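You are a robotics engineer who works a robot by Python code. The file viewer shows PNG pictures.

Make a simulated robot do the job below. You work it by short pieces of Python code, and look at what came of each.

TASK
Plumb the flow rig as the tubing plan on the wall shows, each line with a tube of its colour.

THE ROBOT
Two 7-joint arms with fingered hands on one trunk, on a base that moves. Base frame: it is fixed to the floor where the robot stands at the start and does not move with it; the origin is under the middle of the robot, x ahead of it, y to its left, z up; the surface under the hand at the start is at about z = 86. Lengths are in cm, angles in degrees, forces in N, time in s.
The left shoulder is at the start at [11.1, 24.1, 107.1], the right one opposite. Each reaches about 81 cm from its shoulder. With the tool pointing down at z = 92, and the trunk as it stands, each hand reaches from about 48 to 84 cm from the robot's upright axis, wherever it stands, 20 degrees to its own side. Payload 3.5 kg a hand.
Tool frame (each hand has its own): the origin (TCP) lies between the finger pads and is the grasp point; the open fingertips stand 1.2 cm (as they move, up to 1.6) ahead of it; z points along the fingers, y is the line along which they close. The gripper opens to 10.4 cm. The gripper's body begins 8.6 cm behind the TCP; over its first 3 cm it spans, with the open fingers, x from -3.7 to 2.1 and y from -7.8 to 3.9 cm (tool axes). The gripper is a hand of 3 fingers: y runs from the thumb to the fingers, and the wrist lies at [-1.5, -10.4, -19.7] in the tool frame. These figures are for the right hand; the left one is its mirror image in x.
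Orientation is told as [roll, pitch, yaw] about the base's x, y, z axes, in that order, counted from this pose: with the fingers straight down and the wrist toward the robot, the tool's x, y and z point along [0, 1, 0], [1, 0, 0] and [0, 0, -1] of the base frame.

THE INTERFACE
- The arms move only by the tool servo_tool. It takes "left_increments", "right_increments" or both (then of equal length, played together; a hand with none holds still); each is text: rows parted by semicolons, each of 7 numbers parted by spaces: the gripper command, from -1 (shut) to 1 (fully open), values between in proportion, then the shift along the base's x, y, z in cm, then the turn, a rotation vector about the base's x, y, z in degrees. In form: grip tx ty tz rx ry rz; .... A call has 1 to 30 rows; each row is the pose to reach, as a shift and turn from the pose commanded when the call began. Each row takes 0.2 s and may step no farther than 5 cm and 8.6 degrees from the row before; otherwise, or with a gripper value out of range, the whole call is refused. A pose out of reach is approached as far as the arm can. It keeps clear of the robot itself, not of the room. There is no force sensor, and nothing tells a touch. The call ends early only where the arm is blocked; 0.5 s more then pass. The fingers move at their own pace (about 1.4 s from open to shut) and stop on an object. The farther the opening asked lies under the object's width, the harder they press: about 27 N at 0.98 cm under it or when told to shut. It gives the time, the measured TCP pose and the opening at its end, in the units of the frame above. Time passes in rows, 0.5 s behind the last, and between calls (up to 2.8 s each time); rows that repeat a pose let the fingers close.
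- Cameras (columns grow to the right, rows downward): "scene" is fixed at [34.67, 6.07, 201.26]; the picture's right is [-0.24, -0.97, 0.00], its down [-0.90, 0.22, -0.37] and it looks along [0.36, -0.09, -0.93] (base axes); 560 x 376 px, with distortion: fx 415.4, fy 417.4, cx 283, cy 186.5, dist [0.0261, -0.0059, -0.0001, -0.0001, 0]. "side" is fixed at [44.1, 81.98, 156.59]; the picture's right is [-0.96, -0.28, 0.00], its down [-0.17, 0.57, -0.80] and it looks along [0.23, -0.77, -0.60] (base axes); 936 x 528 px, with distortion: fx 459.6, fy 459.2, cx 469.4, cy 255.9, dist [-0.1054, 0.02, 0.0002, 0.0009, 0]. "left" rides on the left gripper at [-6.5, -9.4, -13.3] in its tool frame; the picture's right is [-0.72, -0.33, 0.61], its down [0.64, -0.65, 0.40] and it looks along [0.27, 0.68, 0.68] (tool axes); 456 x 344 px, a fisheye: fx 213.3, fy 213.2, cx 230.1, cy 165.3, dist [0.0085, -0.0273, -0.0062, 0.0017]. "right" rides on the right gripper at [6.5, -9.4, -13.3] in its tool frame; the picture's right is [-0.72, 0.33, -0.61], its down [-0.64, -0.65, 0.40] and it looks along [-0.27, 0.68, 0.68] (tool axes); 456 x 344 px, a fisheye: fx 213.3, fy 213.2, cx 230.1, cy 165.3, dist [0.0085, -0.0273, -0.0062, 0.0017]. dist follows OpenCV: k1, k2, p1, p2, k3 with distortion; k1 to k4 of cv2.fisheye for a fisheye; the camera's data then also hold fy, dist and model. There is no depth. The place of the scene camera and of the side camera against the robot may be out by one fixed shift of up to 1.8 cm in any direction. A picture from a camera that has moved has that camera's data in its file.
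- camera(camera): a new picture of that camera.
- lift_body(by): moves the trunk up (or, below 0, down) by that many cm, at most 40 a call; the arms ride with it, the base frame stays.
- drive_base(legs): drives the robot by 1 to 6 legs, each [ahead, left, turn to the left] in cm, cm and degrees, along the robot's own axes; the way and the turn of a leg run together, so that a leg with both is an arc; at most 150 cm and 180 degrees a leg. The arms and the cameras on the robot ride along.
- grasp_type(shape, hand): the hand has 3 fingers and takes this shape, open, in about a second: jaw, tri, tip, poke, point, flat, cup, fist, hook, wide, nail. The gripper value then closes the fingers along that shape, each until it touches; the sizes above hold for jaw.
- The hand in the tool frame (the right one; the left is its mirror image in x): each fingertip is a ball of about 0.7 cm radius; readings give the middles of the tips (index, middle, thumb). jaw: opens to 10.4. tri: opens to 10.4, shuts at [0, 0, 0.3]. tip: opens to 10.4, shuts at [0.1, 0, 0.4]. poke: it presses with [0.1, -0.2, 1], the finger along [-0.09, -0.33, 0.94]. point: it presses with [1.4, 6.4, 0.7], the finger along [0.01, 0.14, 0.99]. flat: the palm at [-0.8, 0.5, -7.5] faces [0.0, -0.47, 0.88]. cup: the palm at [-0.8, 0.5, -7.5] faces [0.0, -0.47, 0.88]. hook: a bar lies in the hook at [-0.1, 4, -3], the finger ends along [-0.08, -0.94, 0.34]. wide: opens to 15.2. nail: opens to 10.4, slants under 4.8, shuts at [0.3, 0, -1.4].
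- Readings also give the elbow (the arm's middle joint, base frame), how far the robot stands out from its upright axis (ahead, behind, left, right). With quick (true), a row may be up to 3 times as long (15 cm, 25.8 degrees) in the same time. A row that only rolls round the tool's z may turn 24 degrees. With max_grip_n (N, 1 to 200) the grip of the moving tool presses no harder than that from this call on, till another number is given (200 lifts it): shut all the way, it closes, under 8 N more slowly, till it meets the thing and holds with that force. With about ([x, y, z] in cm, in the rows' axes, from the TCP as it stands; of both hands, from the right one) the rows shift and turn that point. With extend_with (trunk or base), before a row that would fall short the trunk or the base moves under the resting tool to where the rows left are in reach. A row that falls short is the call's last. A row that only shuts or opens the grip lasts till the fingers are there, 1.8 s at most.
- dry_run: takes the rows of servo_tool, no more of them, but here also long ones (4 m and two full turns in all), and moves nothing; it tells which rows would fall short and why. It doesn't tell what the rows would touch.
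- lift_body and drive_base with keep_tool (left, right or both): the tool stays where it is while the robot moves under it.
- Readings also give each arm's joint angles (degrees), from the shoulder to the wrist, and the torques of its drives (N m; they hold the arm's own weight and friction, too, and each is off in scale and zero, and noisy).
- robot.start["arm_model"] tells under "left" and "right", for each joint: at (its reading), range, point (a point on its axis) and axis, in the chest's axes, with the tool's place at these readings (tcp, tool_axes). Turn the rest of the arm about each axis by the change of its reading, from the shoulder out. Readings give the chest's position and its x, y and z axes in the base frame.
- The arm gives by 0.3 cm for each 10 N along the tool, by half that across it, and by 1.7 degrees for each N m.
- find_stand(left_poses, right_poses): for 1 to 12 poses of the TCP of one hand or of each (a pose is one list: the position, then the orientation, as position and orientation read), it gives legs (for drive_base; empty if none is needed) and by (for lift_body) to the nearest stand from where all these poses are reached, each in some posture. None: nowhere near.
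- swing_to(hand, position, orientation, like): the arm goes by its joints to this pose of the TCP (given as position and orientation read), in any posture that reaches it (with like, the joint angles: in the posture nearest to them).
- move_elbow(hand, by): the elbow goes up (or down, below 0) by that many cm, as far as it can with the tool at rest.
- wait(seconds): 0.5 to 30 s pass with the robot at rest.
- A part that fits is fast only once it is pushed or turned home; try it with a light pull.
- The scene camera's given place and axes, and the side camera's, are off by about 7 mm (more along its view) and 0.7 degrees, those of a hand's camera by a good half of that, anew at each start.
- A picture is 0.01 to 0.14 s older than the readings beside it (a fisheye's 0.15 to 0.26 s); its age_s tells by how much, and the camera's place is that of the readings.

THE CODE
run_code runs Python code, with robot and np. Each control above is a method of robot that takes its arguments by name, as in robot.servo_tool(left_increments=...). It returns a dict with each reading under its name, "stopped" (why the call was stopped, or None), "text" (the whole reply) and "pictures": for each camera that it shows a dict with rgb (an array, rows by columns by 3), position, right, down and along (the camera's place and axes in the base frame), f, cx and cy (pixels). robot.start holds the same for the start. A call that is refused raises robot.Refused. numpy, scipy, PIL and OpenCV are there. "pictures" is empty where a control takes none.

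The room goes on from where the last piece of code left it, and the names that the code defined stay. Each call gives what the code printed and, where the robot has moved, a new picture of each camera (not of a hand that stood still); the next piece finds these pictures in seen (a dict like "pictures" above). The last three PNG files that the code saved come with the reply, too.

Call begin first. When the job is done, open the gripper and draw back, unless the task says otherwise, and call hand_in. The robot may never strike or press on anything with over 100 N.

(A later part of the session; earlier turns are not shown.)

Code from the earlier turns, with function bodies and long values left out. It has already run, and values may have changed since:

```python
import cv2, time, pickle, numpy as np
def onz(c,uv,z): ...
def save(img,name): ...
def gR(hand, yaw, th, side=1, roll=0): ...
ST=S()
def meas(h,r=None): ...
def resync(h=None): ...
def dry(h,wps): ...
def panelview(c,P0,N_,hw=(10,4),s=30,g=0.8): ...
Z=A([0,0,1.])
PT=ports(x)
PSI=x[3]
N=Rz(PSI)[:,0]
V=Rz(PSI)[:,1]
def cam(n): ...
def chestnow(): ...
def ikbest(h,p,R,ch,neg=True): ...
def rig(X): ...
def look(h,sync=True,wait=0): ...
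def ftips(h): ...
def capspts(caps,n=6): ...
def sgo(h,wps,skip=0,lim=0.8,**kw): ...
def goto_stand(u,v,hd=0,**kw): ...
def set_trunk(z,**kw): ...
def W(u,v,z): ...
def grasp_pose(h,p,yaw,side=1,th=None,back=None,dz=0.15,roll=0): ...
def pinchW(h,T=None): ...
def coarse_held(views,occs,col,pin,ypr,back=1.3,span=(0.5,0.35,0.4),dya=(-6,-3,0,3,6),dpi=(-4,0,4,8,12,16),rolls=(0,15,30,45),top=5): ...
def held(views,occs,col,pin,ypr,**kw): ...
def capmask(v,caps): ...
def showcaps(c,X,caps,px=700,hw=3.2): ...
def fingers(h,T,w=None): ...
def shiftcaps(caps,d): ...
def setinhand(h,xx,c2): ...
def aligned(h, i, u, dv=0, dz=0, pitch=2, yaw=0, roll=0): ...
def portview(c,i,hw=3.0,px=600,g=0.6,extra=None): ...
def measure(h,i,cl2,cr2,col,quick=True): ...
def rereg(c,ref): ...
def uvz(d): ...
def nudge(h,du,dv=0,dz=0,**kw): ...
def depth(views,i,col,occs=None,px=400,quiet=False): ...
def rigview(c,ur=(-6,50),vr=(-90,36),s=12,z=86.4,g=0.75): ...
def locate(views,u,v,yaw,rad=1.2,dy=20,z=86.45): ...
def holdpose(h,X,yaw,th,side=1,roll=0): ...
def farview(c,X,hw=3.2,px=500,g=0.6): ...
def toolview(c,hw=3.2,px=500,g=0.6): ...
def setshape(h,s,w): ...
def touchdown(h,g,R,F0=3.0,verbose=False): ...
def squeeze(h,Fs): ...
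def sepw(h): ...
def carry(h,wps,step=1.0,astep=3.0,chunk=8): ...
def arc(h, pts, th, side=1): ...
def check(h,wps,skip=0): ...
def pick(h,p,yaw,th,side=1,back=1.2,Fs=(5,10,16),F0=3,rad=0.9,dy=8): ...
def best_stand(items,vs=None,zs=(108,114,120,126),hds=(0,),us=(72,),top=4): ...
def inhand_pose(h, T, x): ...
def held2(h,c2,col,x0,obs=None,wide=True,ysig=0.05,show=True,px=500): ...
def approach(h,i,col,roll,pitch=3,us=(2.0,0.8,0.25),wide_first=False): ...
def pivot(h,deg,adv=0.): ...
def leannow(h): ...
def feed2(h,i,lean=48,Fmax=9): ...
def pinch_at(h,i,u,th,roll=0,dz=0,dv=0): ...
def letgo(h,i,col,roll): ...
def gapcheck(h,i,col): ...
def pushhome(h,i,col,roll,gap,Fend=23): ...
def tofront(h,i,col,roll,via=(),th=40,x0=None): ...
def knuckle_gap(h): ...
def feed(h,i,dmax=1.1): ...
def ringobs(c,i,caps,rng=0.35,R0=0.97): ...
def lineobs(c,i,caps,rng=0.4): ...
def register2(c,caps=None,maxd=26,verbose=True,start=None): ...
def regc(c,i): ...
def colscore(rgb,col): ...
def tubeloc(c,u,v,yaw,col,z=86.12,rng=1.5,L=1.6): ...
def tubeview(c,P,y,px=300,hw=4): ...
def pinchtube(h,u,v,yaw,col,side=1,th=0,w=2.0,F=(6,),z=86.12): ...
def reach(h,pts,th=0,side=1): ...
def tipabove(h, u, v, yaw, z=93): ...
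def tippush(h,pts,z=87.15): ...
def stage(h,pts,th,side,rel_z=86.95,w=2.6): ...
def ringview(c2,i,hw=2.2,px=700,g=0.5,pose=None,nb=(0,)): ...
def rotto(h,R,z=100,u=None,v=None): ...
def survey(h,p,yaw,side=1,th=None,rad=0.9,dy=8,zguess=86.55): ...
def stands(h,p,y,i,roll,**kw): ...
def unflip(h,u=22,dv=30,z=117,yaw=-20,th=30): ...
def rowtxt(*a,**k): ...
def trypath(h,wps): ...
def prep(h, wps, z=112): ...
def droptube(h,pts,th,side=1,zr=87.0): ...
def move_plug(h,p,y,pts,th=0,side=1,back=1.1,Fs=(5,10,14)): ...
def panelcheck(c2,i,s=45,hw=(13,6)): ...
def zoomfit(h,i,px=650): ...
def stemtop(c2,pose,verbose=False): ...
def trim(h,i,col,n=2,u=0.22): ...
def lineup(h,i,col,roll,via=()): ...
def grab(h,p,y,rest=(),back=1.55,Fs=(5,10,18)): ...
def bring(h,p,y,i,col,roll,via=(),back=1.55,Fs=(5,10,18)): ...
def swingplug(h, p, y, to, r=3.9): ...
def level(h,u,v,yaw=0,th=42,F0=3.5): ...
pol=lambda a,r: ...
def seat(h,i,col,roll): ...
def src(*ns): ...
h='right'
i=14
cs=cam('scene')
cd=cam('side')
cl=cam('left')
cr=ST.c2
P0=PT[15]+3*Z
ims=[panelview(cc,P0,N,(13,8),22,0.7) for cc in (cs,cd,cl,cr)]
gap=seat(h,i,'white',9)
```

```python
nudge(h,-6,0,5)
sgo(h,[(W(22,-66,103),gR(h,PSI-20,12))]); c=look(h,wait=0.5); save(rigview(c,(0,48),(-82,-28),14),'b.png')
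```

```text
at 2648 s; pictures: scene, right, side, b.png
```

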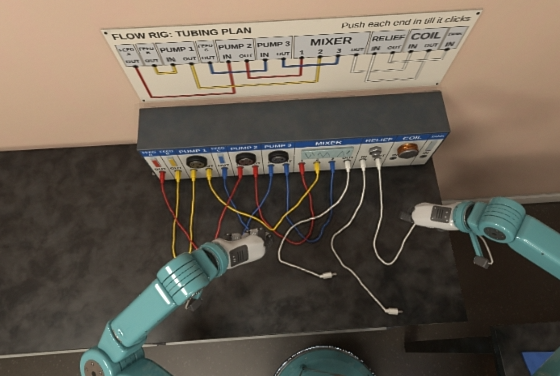

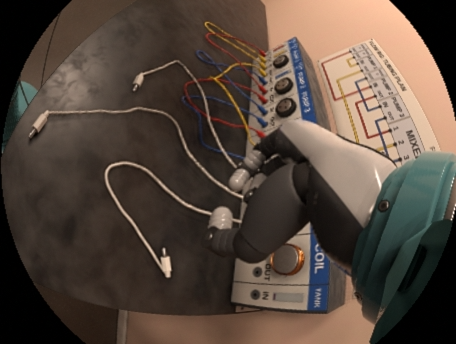

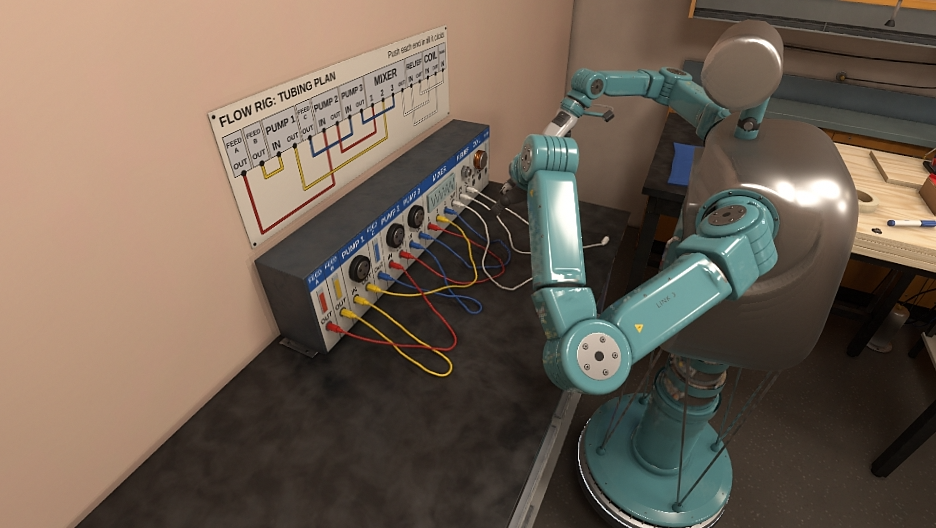

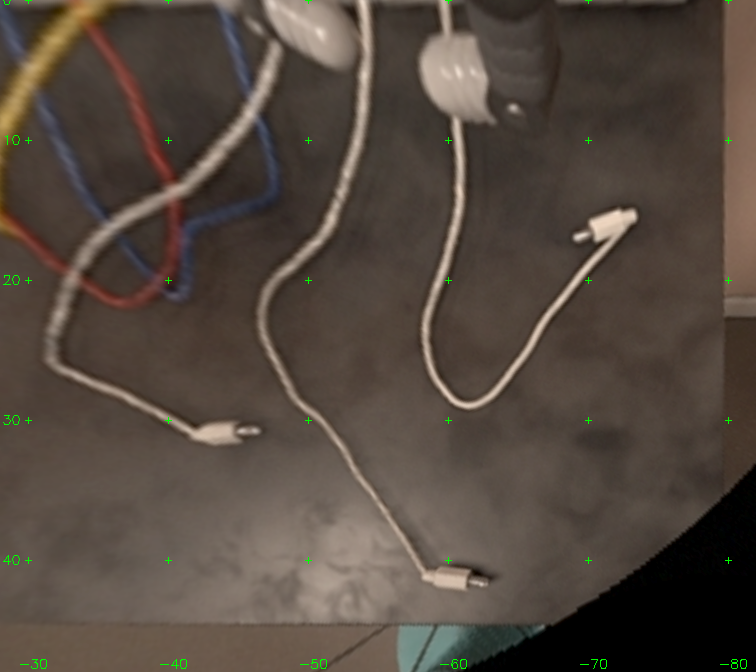

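```python
goto_stand(80,-45); set_trunk(122); resync(h); resync('left')
u,v,yw=21.0,-68.6,-42
pts=[(21.5,-68.6,91,-45),(24,-70,97.5,-60),(27.8,-73.5,97.5,-80),(28.2,-72,95.5,-80),(29.3,-67.5,91,-80),(30,-63.5,88.3,-80)]
wp=arc(h,[(u,v,99,yw),(u,v,86.6,yw)]+pts,0)
assert prep(h,wp); sgo(h,wp[:1]); ims=pinchtube(h,u,v,yw,'white',side=1,th=0,F=(8,12),w=1.9)
save(np.hstack(ims),'a.png')
c=droptube(h,pts,0)
sgo(h,[(W(24,-64,103),gR(h,PSI-20,12))]); c=look(h,wait=0.5); save(rigview(c,(0,48),(-82,-28),14),'b.png')
```

```text
drive None [ 9.43 -3.78 -8.7 ] -> [1.58, -1.18, -9.6]
stand [ 80.01 -44.88] -0.00793612015112899
lift None [5.5, -1.74, 121.95] [0.9793, -0.1653, -0.117] [-31.5, 43.9]
tube [ 20.7  -68.27] -38.9 n 9
touch dz -0.10 at [-0.11 -0.25  0.01] F [0.03 0.78 3.68] w 1.99 idx [ 0.3   1.73 -1.29] th [ 0.29 -1.73 -1.46]
squeezed (8, 12) w 0.00 idx [ 0.42  0.48 -1.38] th [ 0.33 -0.78 -1.5 ]
margins [60, 48, 33, 32, 31, 32] clear [32.6, -0.4] every row is in reach
at 2681 s; pictures: scene, right, left, side, a.png, b.png
```

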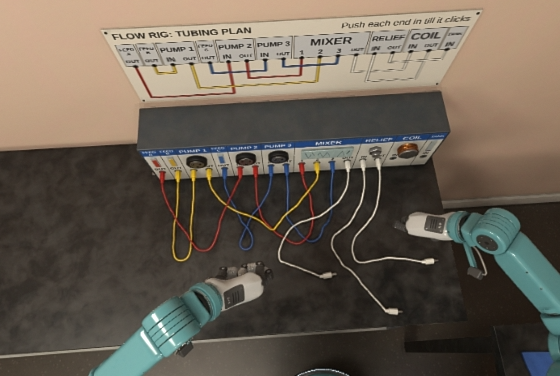

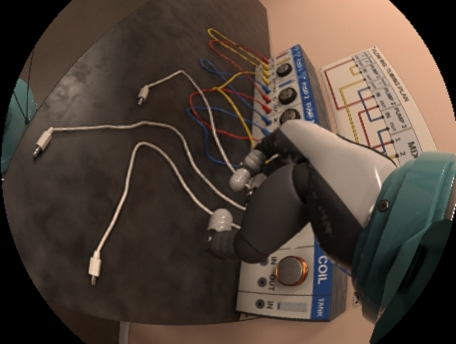

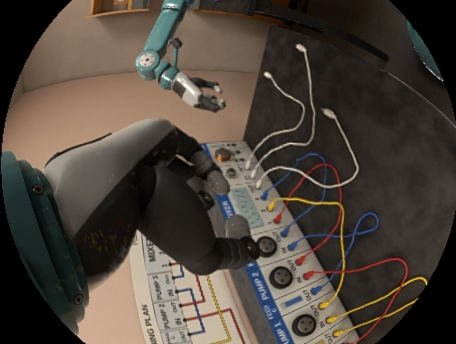

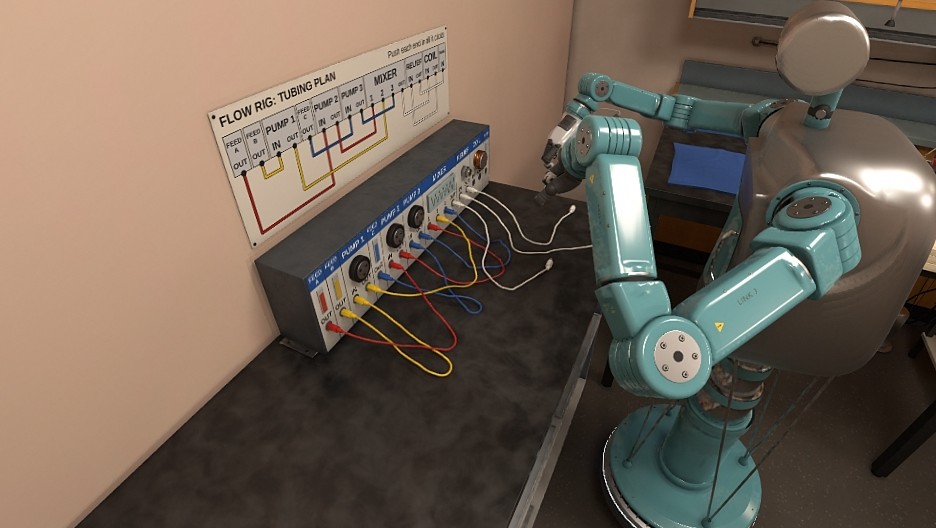

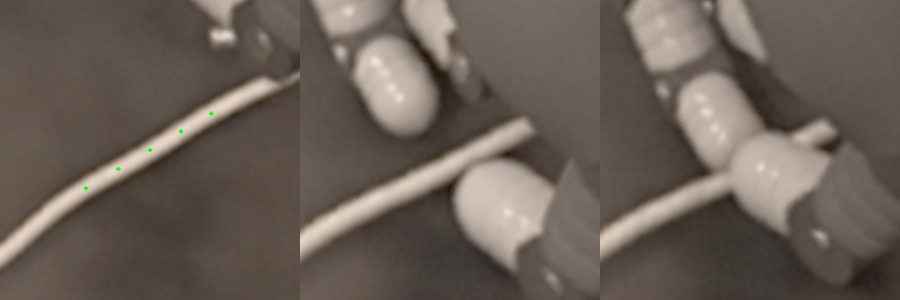

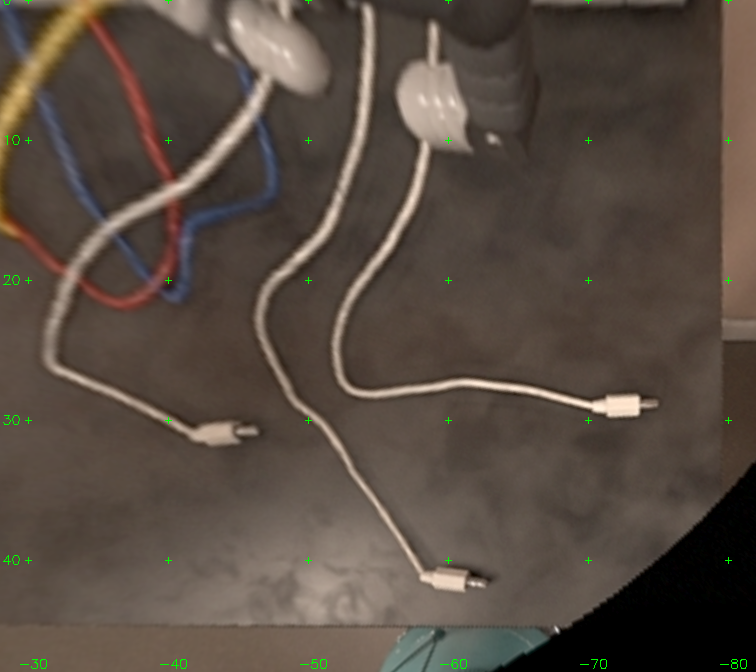

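```python
src('best_stand','check','trypath')
p,y=locate([c],31,-45.2,-86); i=15
g,R=grasp_pose(h,p,y,1,42,1.5)
it=[(h,g,R),(h,g+8*Z,R),(h,*holdpose(h,W(27,-52,96),PSI-65,42,1,3)),(h,*holdpose(h,W(18,-61,96),PSI-35,42,1,5))]
print('now',[round(float(ikbest(*t,chestnow())[1])) for t in it])
print(best_stand(it,vs=(-46,-42,-38,-34,-30,-26),zs=(114,118,122),us=(78,81,84)))
```

```text
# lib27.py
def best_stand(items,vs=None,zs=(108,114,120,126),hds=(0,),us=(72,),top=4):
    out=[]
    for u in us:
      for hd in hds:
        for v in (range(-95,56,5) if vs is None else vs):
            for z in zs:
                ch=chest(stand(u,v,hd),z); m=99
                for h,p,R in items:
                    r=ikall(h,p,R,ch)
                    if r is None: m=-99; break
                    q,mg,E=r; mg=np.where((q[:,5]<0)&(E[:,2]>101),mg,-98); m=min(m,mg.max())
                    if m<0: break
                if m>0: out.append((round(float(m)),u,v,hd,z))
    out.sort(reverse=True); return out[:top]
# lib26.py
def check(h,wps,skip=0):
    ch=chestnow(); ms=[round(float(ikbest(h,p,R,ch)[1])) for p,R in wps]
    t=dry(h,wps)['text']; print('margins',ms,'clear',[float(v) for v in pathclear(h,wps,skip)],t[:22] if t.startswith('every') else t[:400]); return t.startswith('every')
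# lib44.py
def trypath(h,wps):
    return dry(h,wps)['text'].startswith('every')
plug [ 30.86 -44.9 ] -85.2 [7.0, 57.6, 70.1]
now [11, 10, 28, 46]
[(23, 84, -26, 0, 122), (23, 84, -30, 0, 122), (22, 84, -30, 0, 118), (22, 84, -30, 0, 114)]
at 2681 s; pictures: none, as the robot has not moved
```

```python
sgo(h,[(W(24,-64,106),gR(h,PSI-40,20))])
goto_stand(84,-32); set_trunk(120); resync(h); resync('left')
via=[holdpose(h,W(29,-47,95),PSI-80,42,1,0),holdpose(h,W(26,-53,97),PSI-65,42,1,3),holdpose(h,W(19,-60,96),PSI-40,42,1,5)]
grab(h,p,y,via)
print(check(h,via)); ok=carry(h,via); print(ok,ftips(h))
c=look(h,wait=0.5); save(toolview(c,3,400,0.55),'a.png')
```

```text
drive None [ 1.57 -1.18 -9.6 ] -> [-0.43, 12.02, -9.3]
stand [ 84.19 -32.2 ] 0.29206387984886995
lift None [4.38, 11.72, 119.98] [0.9779, -0.1619, -0.1324] [-29.4, 46.0]
survey [ 50.25 -10.24  86.1  -94.61  -0.43] moved [ 0.21 -0.85 -0.45] inl 127 167
touch dz 0.30 at [0.17 0.04 0.62] F [0.42 0.41 4.31] w 2.51 idx [ 0.21  2.07 -1.46] th [ 0.18 -2.08 -1.51]
squeezed (5, 10, 18) w 0.94 idx [ 0.39  1.09 -1.49] th [ 0.3  -1.21 -1.62]
margins [25, 35, 51] clear [16.7, 3.0] every row is in reach

True
True w 0.81 idx [ 0.41  1.17 -1.36] th [ 0.22 -1.28 -1.6 ]
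at 2710 s; pictures: scene, right, left, side, b.png, a.png
```

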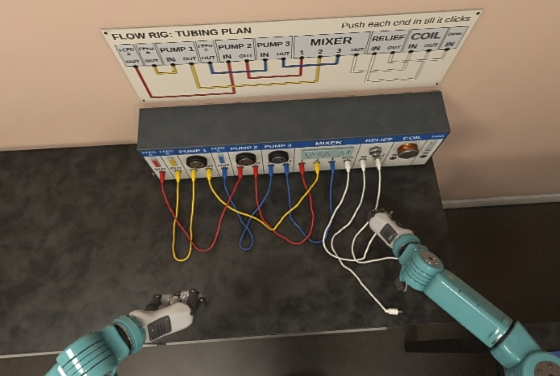

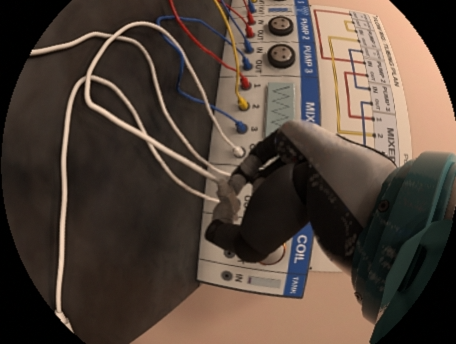

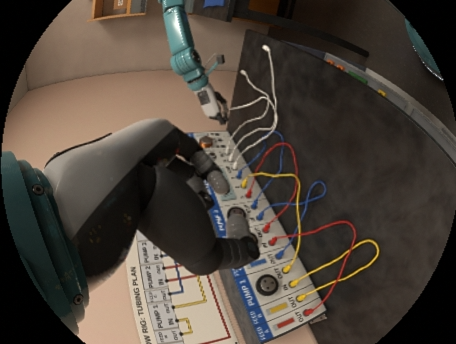

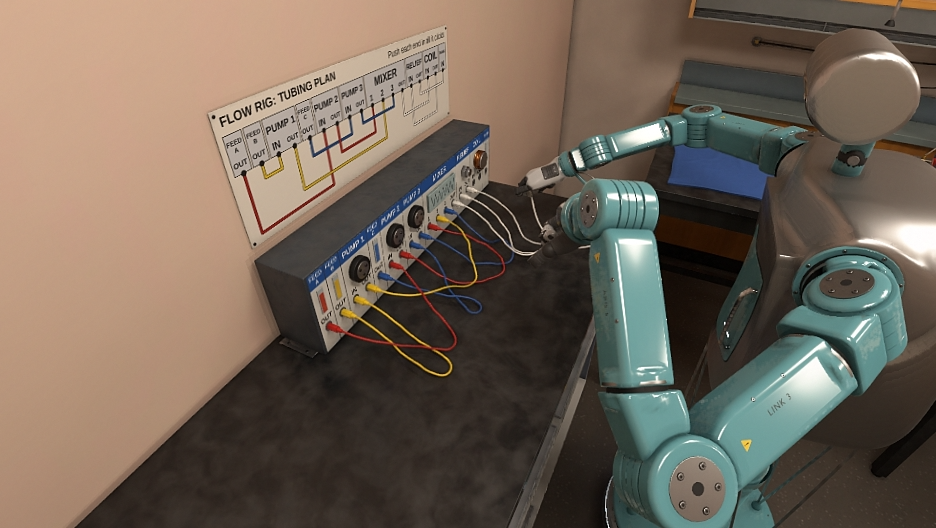

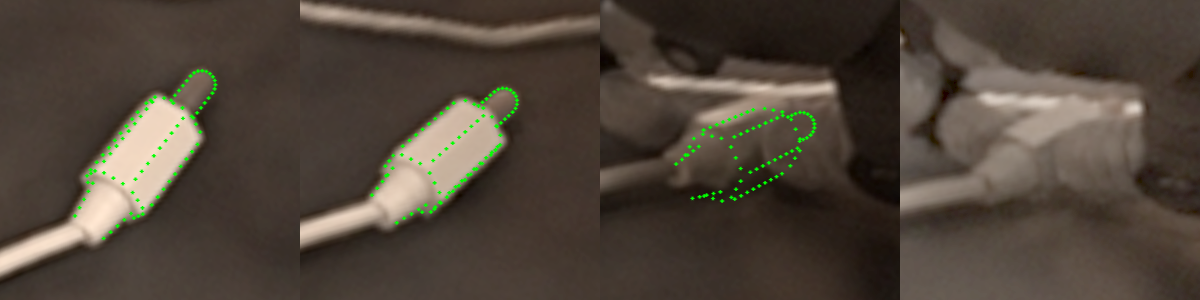

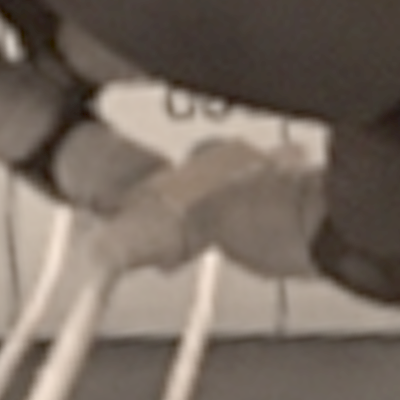

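```python
goto_stand(72,-49,keep_tool='right'); resync('left'); set_trunk(117.5,keep_tool='right'); resync(h); resync('left')
print(ftips(h),ST.r[h+'_joint angles'],ST.r[h+'_elbow'])
lineup(h,i,'white',9,via=[holdpose(h,W(14,-64.5,95),PSI-15,42,1,7)])
```

```text
drive None [-0.44 12.07 -9.3 ] -> [9.12, -6.03, -9.4]
stand [ 71.77 -48.4 ] 0.1920638798488703
lift None [14.05, -7.03, 117.72] [0.9747, -0.164, -0.1517] [-26.8, 48.6]
w 0.86 idx [ 0.31  1.08 -1.38] th [ 0.18 -1.33 -1.63] [81.3, 39.5, -86.4, 123.8, 18.7, -76.5, 27.7] [32.53, -51.87, 110.07]
margins [34, 56] clear [25.0, 4.0] every row is in reach

inhand [ 1.11 -0.15  0.12 -1.87 28.69 19.23] scores [13.1 12.5  7.5  7.   6.7] inl 28 39 tip(tool) [-2.1  -0.24 -0.3 ] sd [0.09 0.09 0.09]
w 0.87 idx [ 0.31  1.08 -1.38] th [ 0.27 -1.28 -1.55] tip [ 5.15 -0.24  0.65] ports 3
 u 2.0 tip [ 2.07 -0.1   0.11] ports 3 shift [0.07 0.11 0.02] x [ 1.04 -0.15  0.12 -3.6  26.91 16.53]
 u 0.8 tip [ 0.84  0.15 -0.01] ports 3 shift [-0.04 -0.05 -0.07] x [ 1.   -0.15  0.11 -1.22 29.11 22.37]
 u 0.25 tip [ 0.19 -0.04 -0.13] ports 4 shift [ 0.05 -0.11  0.02] x [ 1.03 -0.15  0.1  -0.85 30.23 23.08]
  fix tip [ 0.2  -0.03  0.08] ports 5
  fix tip [ 0.27 -0.01 -0.03] ports 4
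   stem edge [-0.01 -0.02 -0.02 -0.11] e [-0.03  0.5   0.87]
  trim tip [ 0.27 -0.02 -0.05]
knuckle 0.70 lean 32 [83.3, 29.0, -78.6, 47.5, 125.1, -48.2, -103.8]
at 2728 s; pictures: scene, right, left, side, a.png
```

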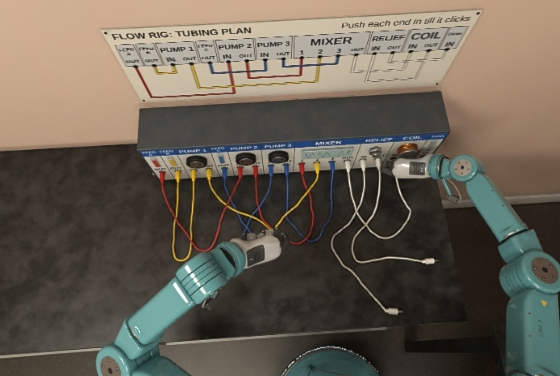

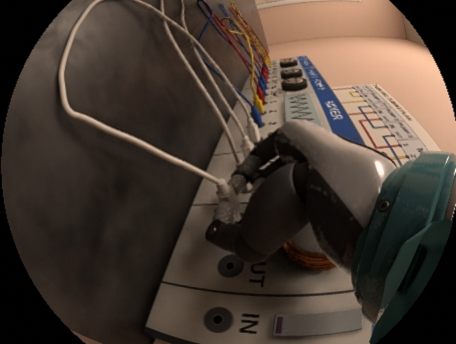

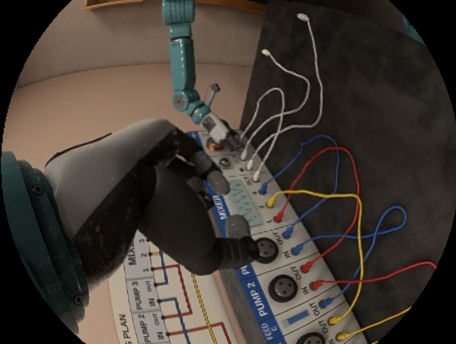

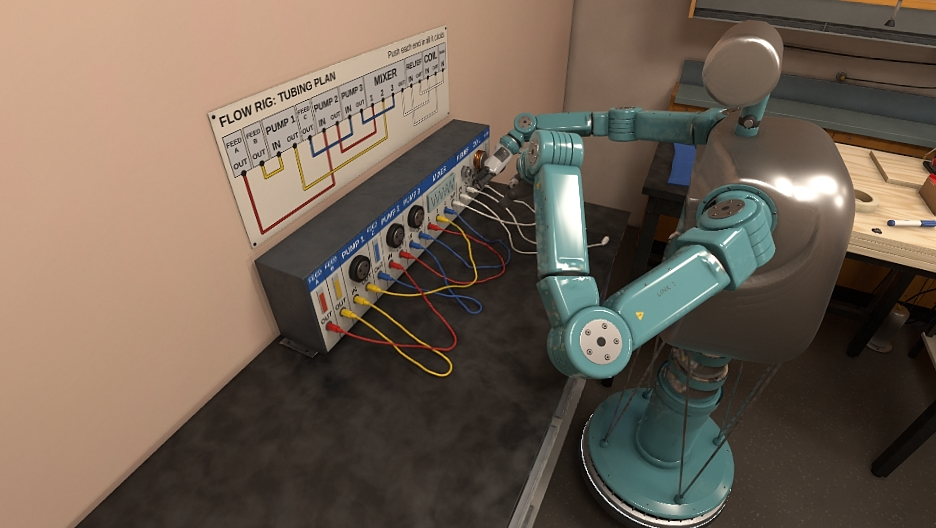

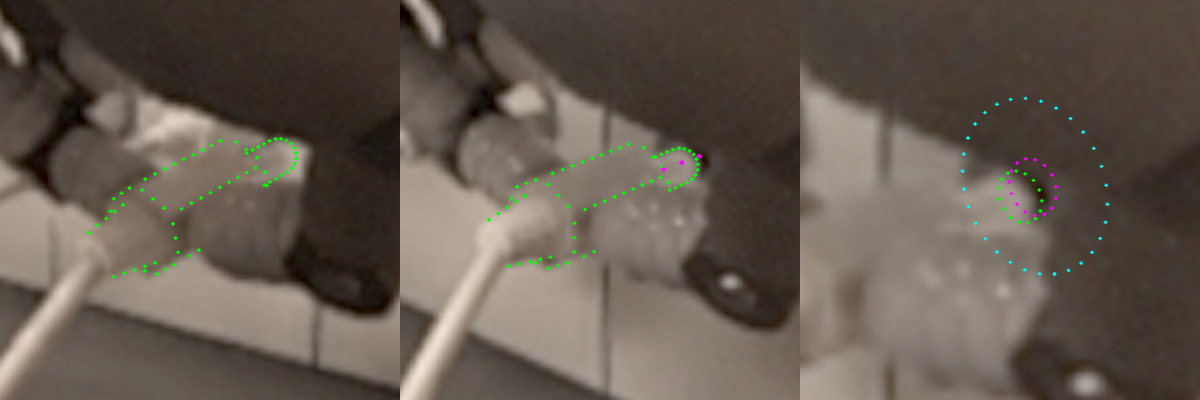

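```python
gap=seat(h,i,'white',9); print('gap',gap)
```

```text
feed [(0.19, -0.1), (0.31, 0.6), (0.47, 2.6), (0.49, 3.6), (0.84, 5.3), (0.79, 4.5), (0.77, 7.6), (0.82, 10.1)] F [-10.08  -2.05  -0.62] m [ 0.97  0.24 -0.09] lean 47 w 0.88 idx [ 0.37  1.03 -1.4 ] th [ 0.38 -1.25 -1.66] True
port 16 gap 1.02 roll 24 score 10 [0.92, 0.92, 0.92]
  push w 0.57 [(0.1, -0.5), (0.47, -0.3), (0.65, 0.1), (0.92, 2.2), (1.04, 7.0), (0.96, 9.3), (1.29, 10.7), (1.45, 8.2), (1.61, 8.9), (1.73, 12.9), (1.76, 17.1), (1.79, 21.6), (1.82, 25.8)] F [-25.8   -1.21   2.46] w 0.88 idx [ 0.4   0.93 -1.48] th [ 0.38 -1.09 -1.74]
port 16 gap 0.06 roll 36 score 15 [0.1, 0.1, -0.0]
gap 0.05999999999999989
at 2765 s; pictures: scene, right, side, a.png
```

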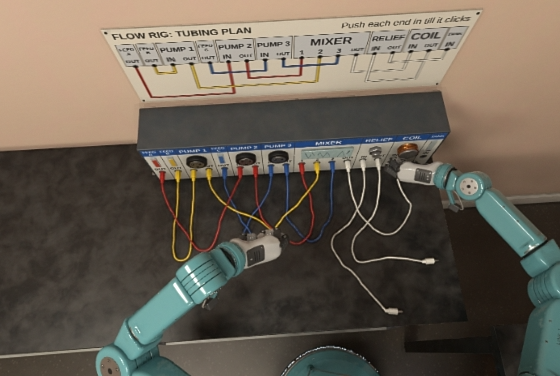

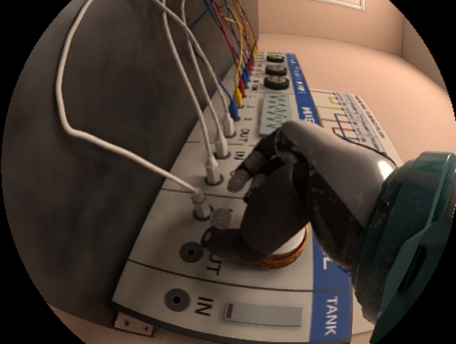

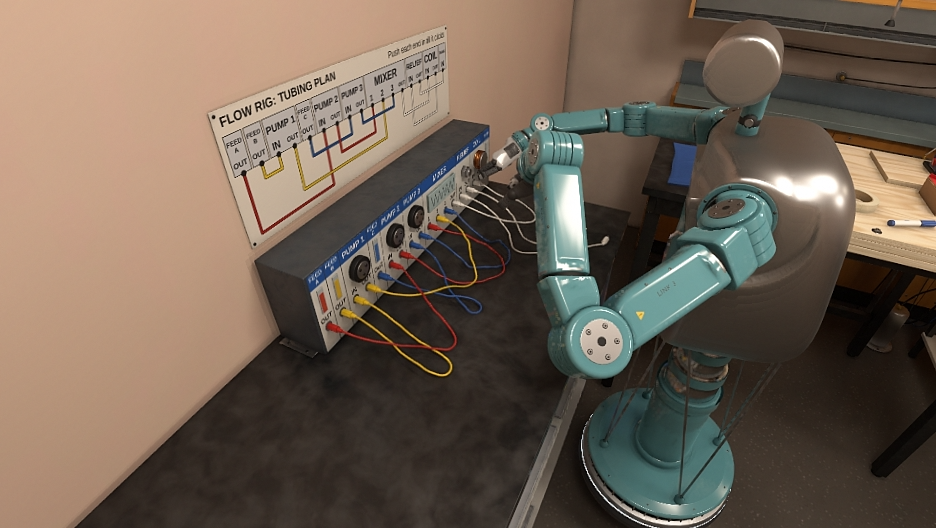

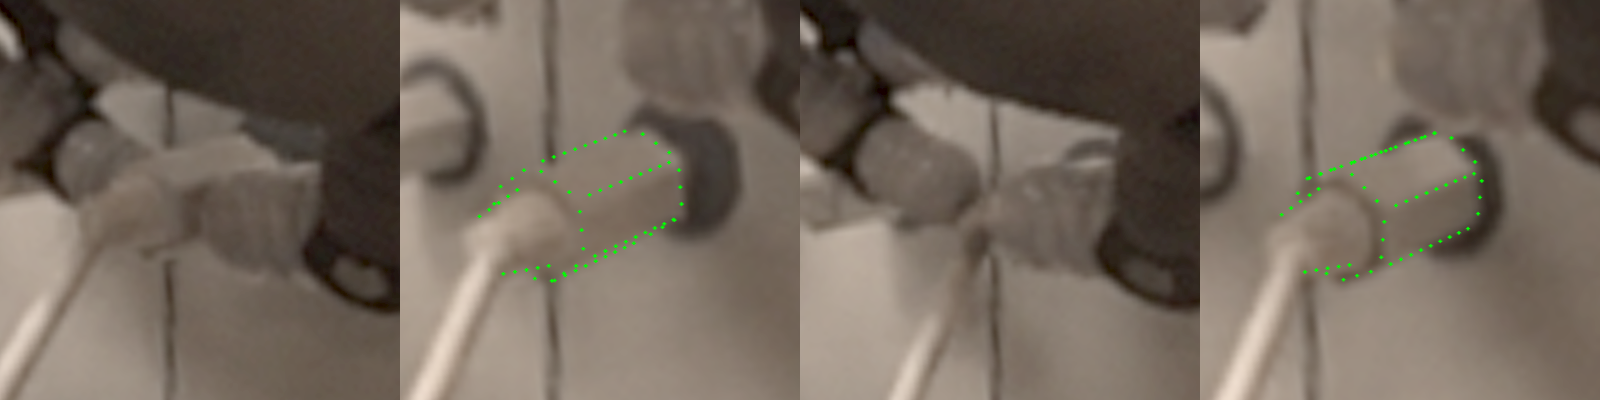

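```python
nudge(h,-6,0,5)
sgo(h,[(W(24,-66,103),gR(h,PSI-20,12))]); c=look(h,wait=0.5); save(rigview(c,(0,48),(-82,-28),14),'b.png')
p,y=locate([c],41.5,-61.4,-96); i=16
g,R=grasp_pose(h,p,y,1,42,1.5)
it=[(h,g,R),(h,g+8*Z,R),(h,*holdpose(h,W(35,-64,97),PSI-70,42,1,3)),(h,*holdpose(h,W(24,-68,97),PSI-40,42,1,5))]
print(best_stand(it,vs=(-50,-46,-42,-38),zs=(114,118,122,126),us=(84,88,92,96),top=8))
```

```text
plug [ 41.22 -61.5 ] -96.7 [5.9, 59.4, 71.9]
[(24, 96, -38, 0, 126), (24, 96, -42, 0, 126), (24, 96, -46, 0, 126), (22, 96, -38, 0, 122), (22, 96, -38, 0, 118), (22, 96, -42, 0, 122), (22, 96, -46, 0, 122), (21, 96, -42, 0, 118)]
at 2768 s; pictures: scene, right, side, b.png
```

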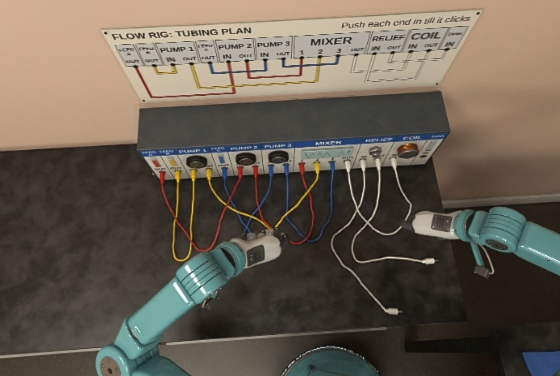

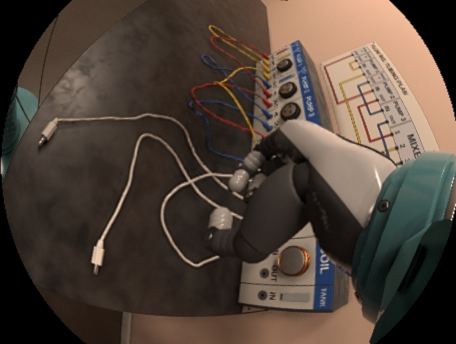

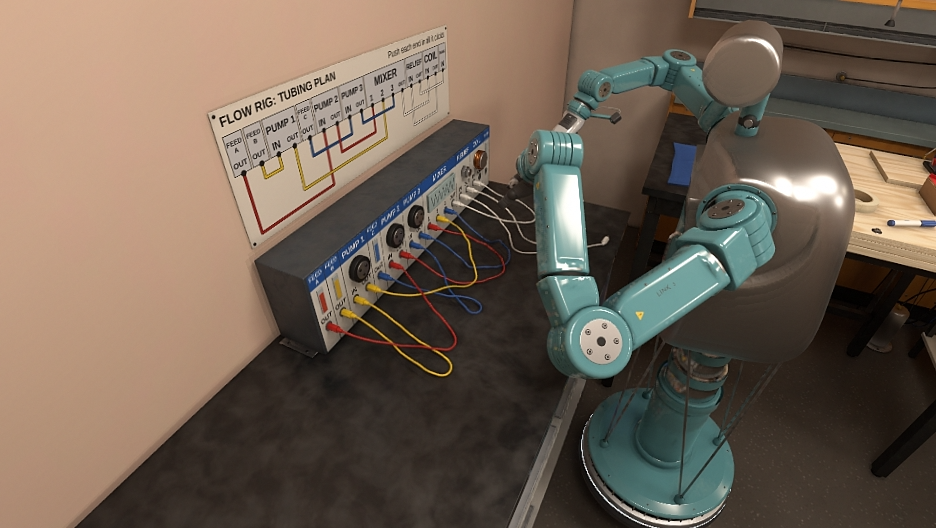

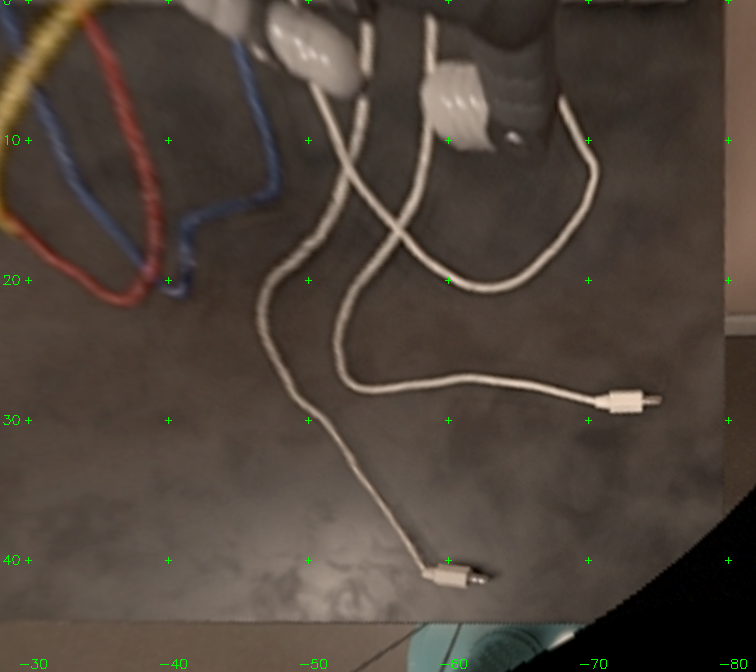

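```python
cd=cam('side')
for px in [(878,472),(853,355),(608,386),(935,527)]:
    print(px,rig(onz(cd,px,0.)))
for us in (86,89,92):
    print(best_stand(it,vs=(-46,-42,-38),zs=(118,122,126),us=(us,),top=3))
print(ST.r['stands out'])
```

```text
(878, 472) [152.51 -85.93   0.  ]
(853, 355) [ 152.97 -147.6     0.  ]
(608, 386) [ 51.33 -85.59   0.  ]
(935, 527) [167.19 -70.77   0.  ]
[(17, 86, -46, 0, 126), (16, 86, -42, 0, 126), (16, 86, -42, 0, 122)]
[(19, 89, -38, 0, 126), (18, 89, -42, 0, 126), (18, 89, -42, 0, 122)]
[(21, 92, -46, 0, 126), (20, 92, -38, 0, 126), (20, 92, -38, 0, 122)]
[51.1, 24.0, 56.3, 55.0]
at 2768 s; pictures: none, as the robot has not moved
```

```python
sgo(h,[(W(22,-66,106),gR(h,PSI-40,20))])
goto_stand(90,-43); set_trunk(122); resync(h); resync('left')
via=[holdpose(h,W(38,-61.5,95),PSI-85,42,1,0),holdpose(h,W(32,-63,99),PSI-65,42,1,3),holdpose(h,W(22,-66,98),PSI-40,42,1,5)]
c=look(h,wait=0.5); p,y=locate([c],41.2,-61.5,-96)
grab(h,p,y,via)
c=look(h,sync=False,wait=0.5); save(toolview(c,3,400,0.55),'a.png'); print(check(h,via))
```

```text
drive None [ 9.13 -6.04 -9.4 ] -> [-7.64, 1.93, -9.7]
stand [ 89.62 -43.35] -0.10793612015112863
lift None [-3.73, 1.34, 121.97] [0.9792, -0.1662, -0.1165] [-31.4, 44.0]
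plug [ 41.42 -61.38] -97.8 [7.35, 63.4, 72.1]
survey [  36.84  -24.04   86.55 -106.82   -2.01] moved [-0.04 -0.15  0.  ] inl 124 185
touch dz -0.10 at [-0.06 -0.08  0.16] F [-0.28  0.72  4.63] w 2.42 idx [ 0.24  1.92 -1.4 ] th [ 0.17 -2.04 -1.59]
squeezed (5, 10, 18) w 0.86 idx [ 0.31  1.04 -1.38] th [ 0.18 -1.36 -1.67]
margins [22, 36, 60] clear [19.7, 3.0] every row is in reach

True
at 2792 s; pictures: scene, right, left, side, b.png, a.png
```

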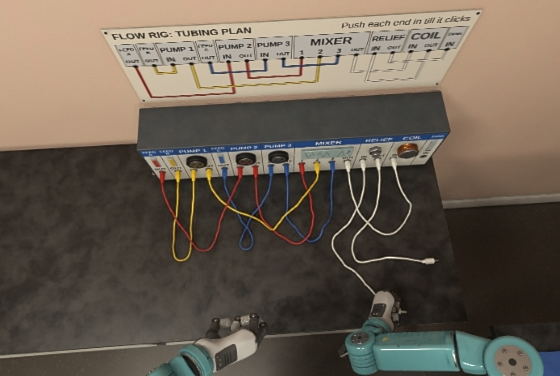

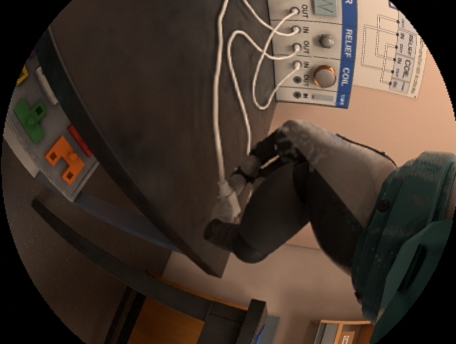

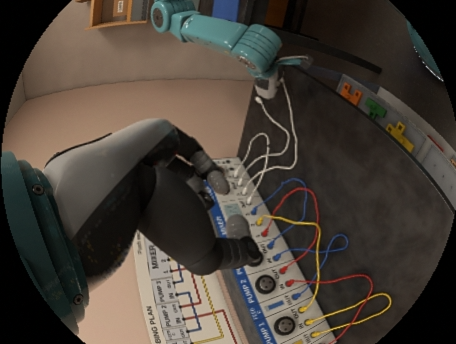

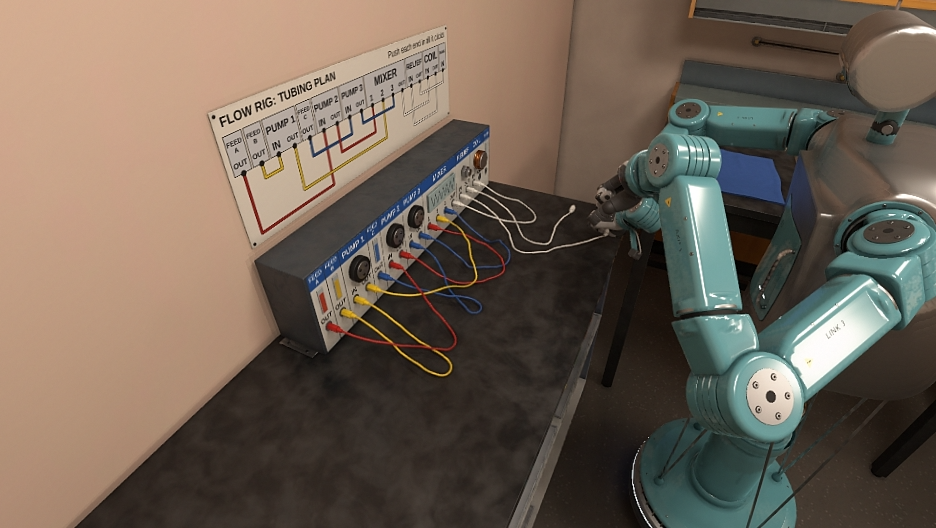

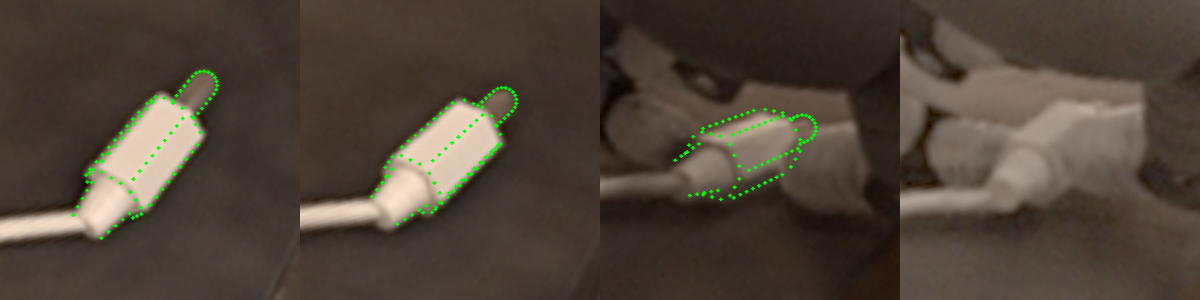

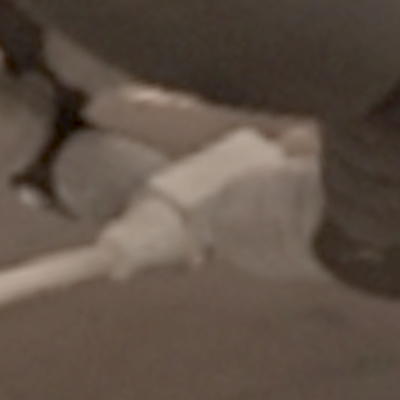

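```python
assert carry(h,via); print(ftips(h))
goto_stand(72,-50.5,keep_tool='right'); resync('left'); set_trunk(117.5,keep_tool='right'); resync(h); resync('left')
print(ftips(h),ST.r[h+'_joint angles'],ST.r[h+'_elbow'])
lineup(h,i,'white',9,via=[holdpose(h,W(14,-70,96),PSI-15,42,1,7)])
save(panelcheck(ST.c2,i),'b.png')
```

```text
w 0.86 idx [ 0.43  1.05 -1.36] th [ 0.29 -1.32 -1.43]
drive None [-7.68  1.95 -9.7 ] -> [8.98, -7.87, -9.7]
stand [ 71.6  -50.24] -0.10793612015112863
lift None [13.85, -8.96, 117.68] [0.9738, -0.1685, -0.1527] [-27.0, 48.4]
w 0.86 idx [ 0.43  1.05 -1.36] th [ 0.29 -1.32 -1.43] [111.3, 45.9, -116.8, 134.2, 22.6, -68.9, 47.2] [30.7, -56.44, 121.1]
margins [34, 53] clear [27.7, 4.0] every row is in reach

inhand [ 1.31 -0.19  0.08 -1.94 31.45 24.33] scores [15.5 14.8 14.7 11.8 11.6] inl 29 40 tip(tool) [-2.19 -0.28 -0.06] sd [0.04 0.05 0.04]
w 0.86 idx [ 0.43  1.05 -1.36] th [ 0.29 -1.32 -1.43] tip [ 4.63 -0.3   0.59] ports 2
 u 2.0 tip [ 2.13 -0.01  0.09] ports 2 shift [0.01 0.   0.06] x [ 1.29 -0.19  0.09 -1.76 30.98 20.62]
 u 0.8 tip [ 0.99  0.02 -0.05] ports 2 shift [ 0.02 -0.    0.03] x [ 1.18 -0.19  0.09 -0.9  31.61 24.  ]
 u 0.25 tip [ 0.29 -0.01  0.08] ports 3 shift [ 0.06  0.02 -0.08] x [ 1.19 -0.18  0.09 -0.19 31.21 26.01]
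  fix tip [ 0.18  0.   -0.02] ports 3
   stem edge [ 0.01  0.01  0.01 -0.  ] e [-0.06  0.49  0.87]
  trim tip [ 0.18  0.   -0.01]
knuckle 0.92 lean 34 [102.2, 27.0, -131.6, 48.9, 9.3, 39.6, 45.6]
at 2816 s; pictures: scene, right, left, side, a.png, b.png
```

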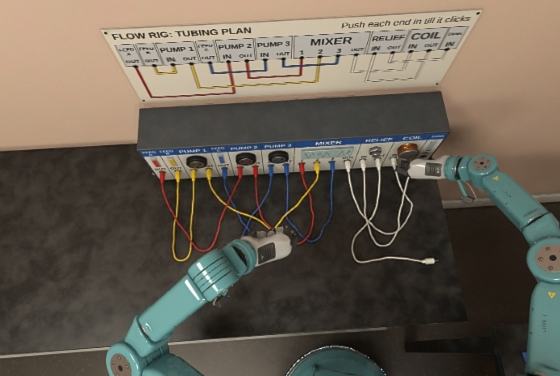

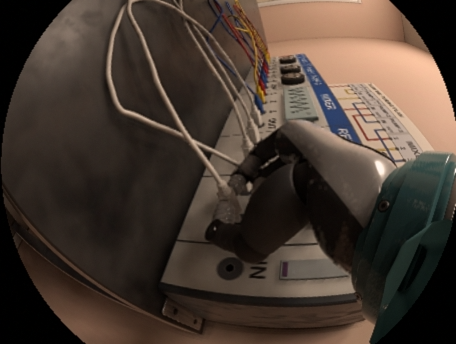

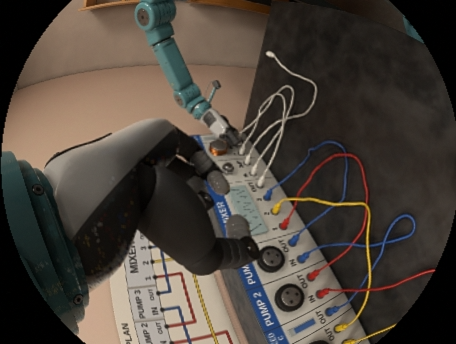

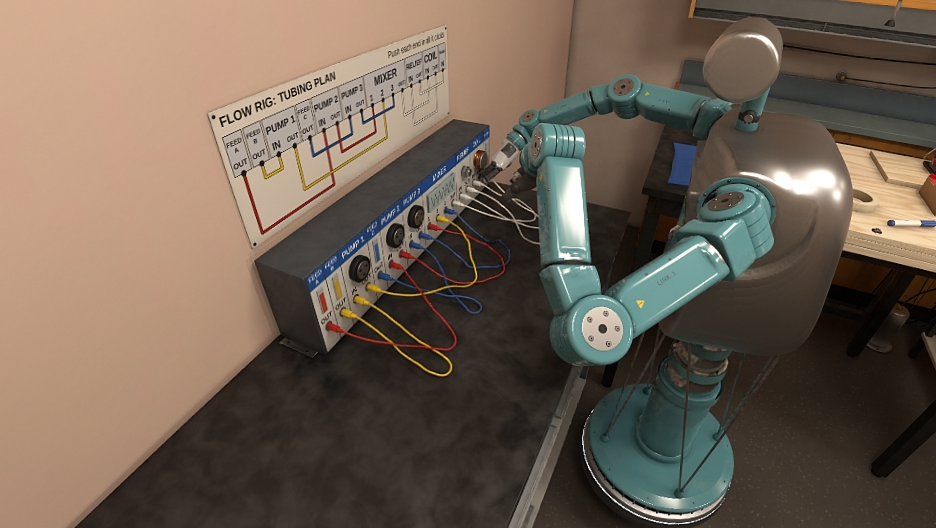

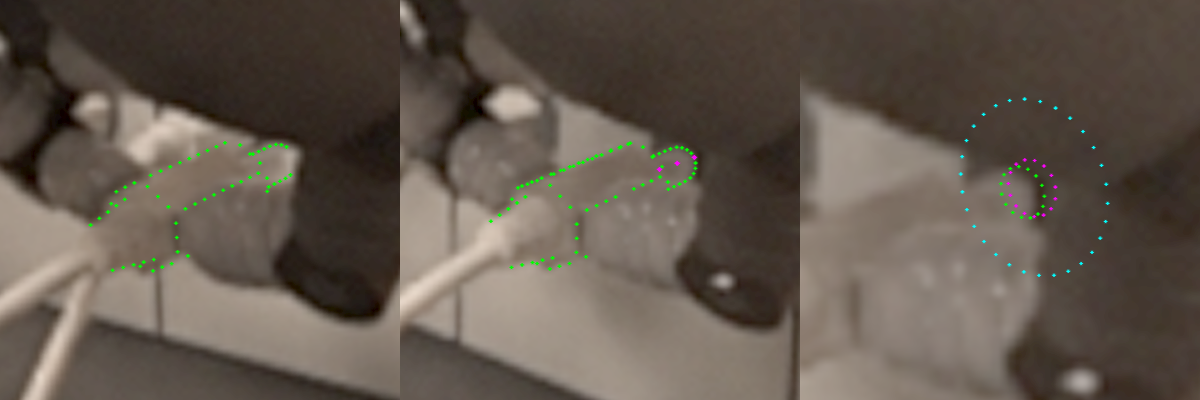

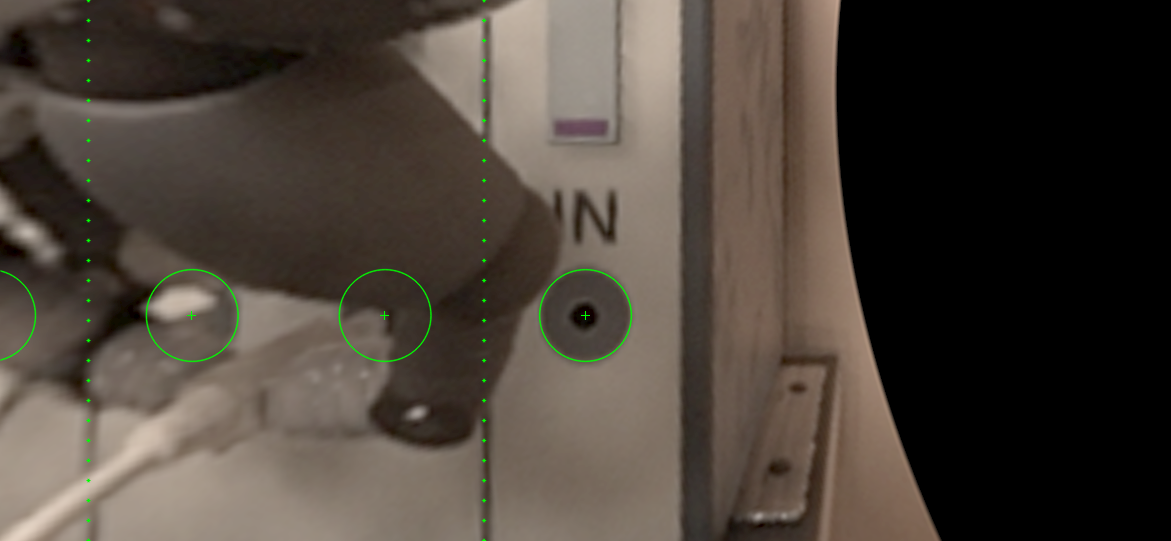

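```python
cs=cam('scene'); cd=cam('side'); print(rig(cs['position']),rig(cd['position']))
ims=[panelview(cc,P0,N,(6,7),30,0.7) for cc in (cs,cd) for P0 in (PT[7]-2.2*V+3*Z,PT[15]-2.2*V+3*Z)]
save(np.hstack(ims),'a.png')
def coilclear(T,d=2.0,zc=98.0,r=2.35,w=1.0):
    X,rr=capspts(fingers(h,T,w)); q=rig(X); rad=np.hypot(q[:,1]+68.2,q[:,2]-zc)-r; ax=q[:,0]-d
    s=np.hypot(np.maximum(rad,0),np.maximum(ax,0))+np.minimum(np.maximum(rad,ax),0)-rr; k=s.argmin(); return round(float(s[k]),2),q[k].round(1)
print('now',coilclear(meas(h)),rig(pinchW(h,meas(h))))
for th in (34,40,46,52,58):
    print(th,[coilclear(holdpose(h,PT[i]-u*N,PSI,th,1,9))[0] for u in (2.9,2.5,2.1,1.7)],[coilclear(holdpose(h,PT[i]-u*N,PSI,th,1,3))[0] for u in (2.9,2.5,2.1,1.7)], dry(h,[holdpose(h,PT[i]-2.5*N,PSI,th,1,9)])['text'][:22])
src('pivot','aligned','level')
```

```text
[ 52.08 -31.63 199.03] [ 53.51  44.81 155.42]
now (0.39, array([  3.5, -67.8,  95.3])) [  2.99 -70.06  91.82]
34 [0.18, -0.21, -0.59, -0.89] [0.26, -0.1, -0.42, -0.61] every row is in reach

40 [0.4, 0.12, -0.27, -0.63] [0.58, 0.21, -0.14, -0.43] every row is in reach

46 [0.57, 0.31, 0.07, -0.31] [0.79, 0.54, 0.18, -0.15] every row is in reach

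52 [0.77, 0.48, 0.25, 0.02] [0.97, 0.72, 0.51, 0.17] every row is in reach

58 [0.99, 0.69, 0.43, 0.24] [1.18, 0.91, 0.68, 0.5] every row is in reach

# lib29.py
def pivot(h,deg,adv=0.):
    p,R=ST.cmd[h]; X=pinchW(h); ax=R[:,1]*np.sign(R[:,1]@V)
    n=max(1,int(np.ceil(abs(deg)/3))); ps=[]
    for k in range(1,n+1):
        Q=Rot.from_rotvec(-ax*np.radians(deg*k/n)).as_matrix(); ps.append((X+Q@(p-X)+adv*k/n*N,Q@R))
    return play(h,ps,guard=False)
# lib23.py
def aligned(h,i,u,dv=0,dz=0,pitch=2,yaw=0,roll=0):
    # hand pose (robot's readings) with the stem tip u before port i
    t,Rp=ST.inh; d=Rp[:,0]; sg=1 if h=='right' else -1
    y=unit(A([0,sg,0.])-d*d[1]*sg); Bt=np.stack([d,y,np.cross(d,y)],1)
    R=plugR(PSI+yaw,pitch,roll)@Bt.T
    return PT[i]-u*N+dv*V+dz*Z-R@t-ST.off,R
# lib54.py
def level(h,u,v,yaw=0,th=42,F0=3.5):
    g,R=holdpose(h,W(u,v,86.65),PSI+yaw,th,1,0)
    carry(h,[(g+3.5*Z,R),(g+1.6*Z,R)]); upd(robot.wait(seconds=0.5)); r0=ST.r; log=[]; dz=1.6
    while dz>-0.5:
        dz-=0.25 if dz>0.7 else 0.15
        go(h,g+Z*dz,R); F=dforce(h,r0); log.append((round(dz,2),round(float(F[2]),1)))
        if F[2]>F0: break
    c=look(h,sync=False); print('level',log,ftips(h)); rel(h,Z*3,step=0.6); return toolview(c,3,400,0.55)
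at 2816 s; pictures: scene, side, a.png
```

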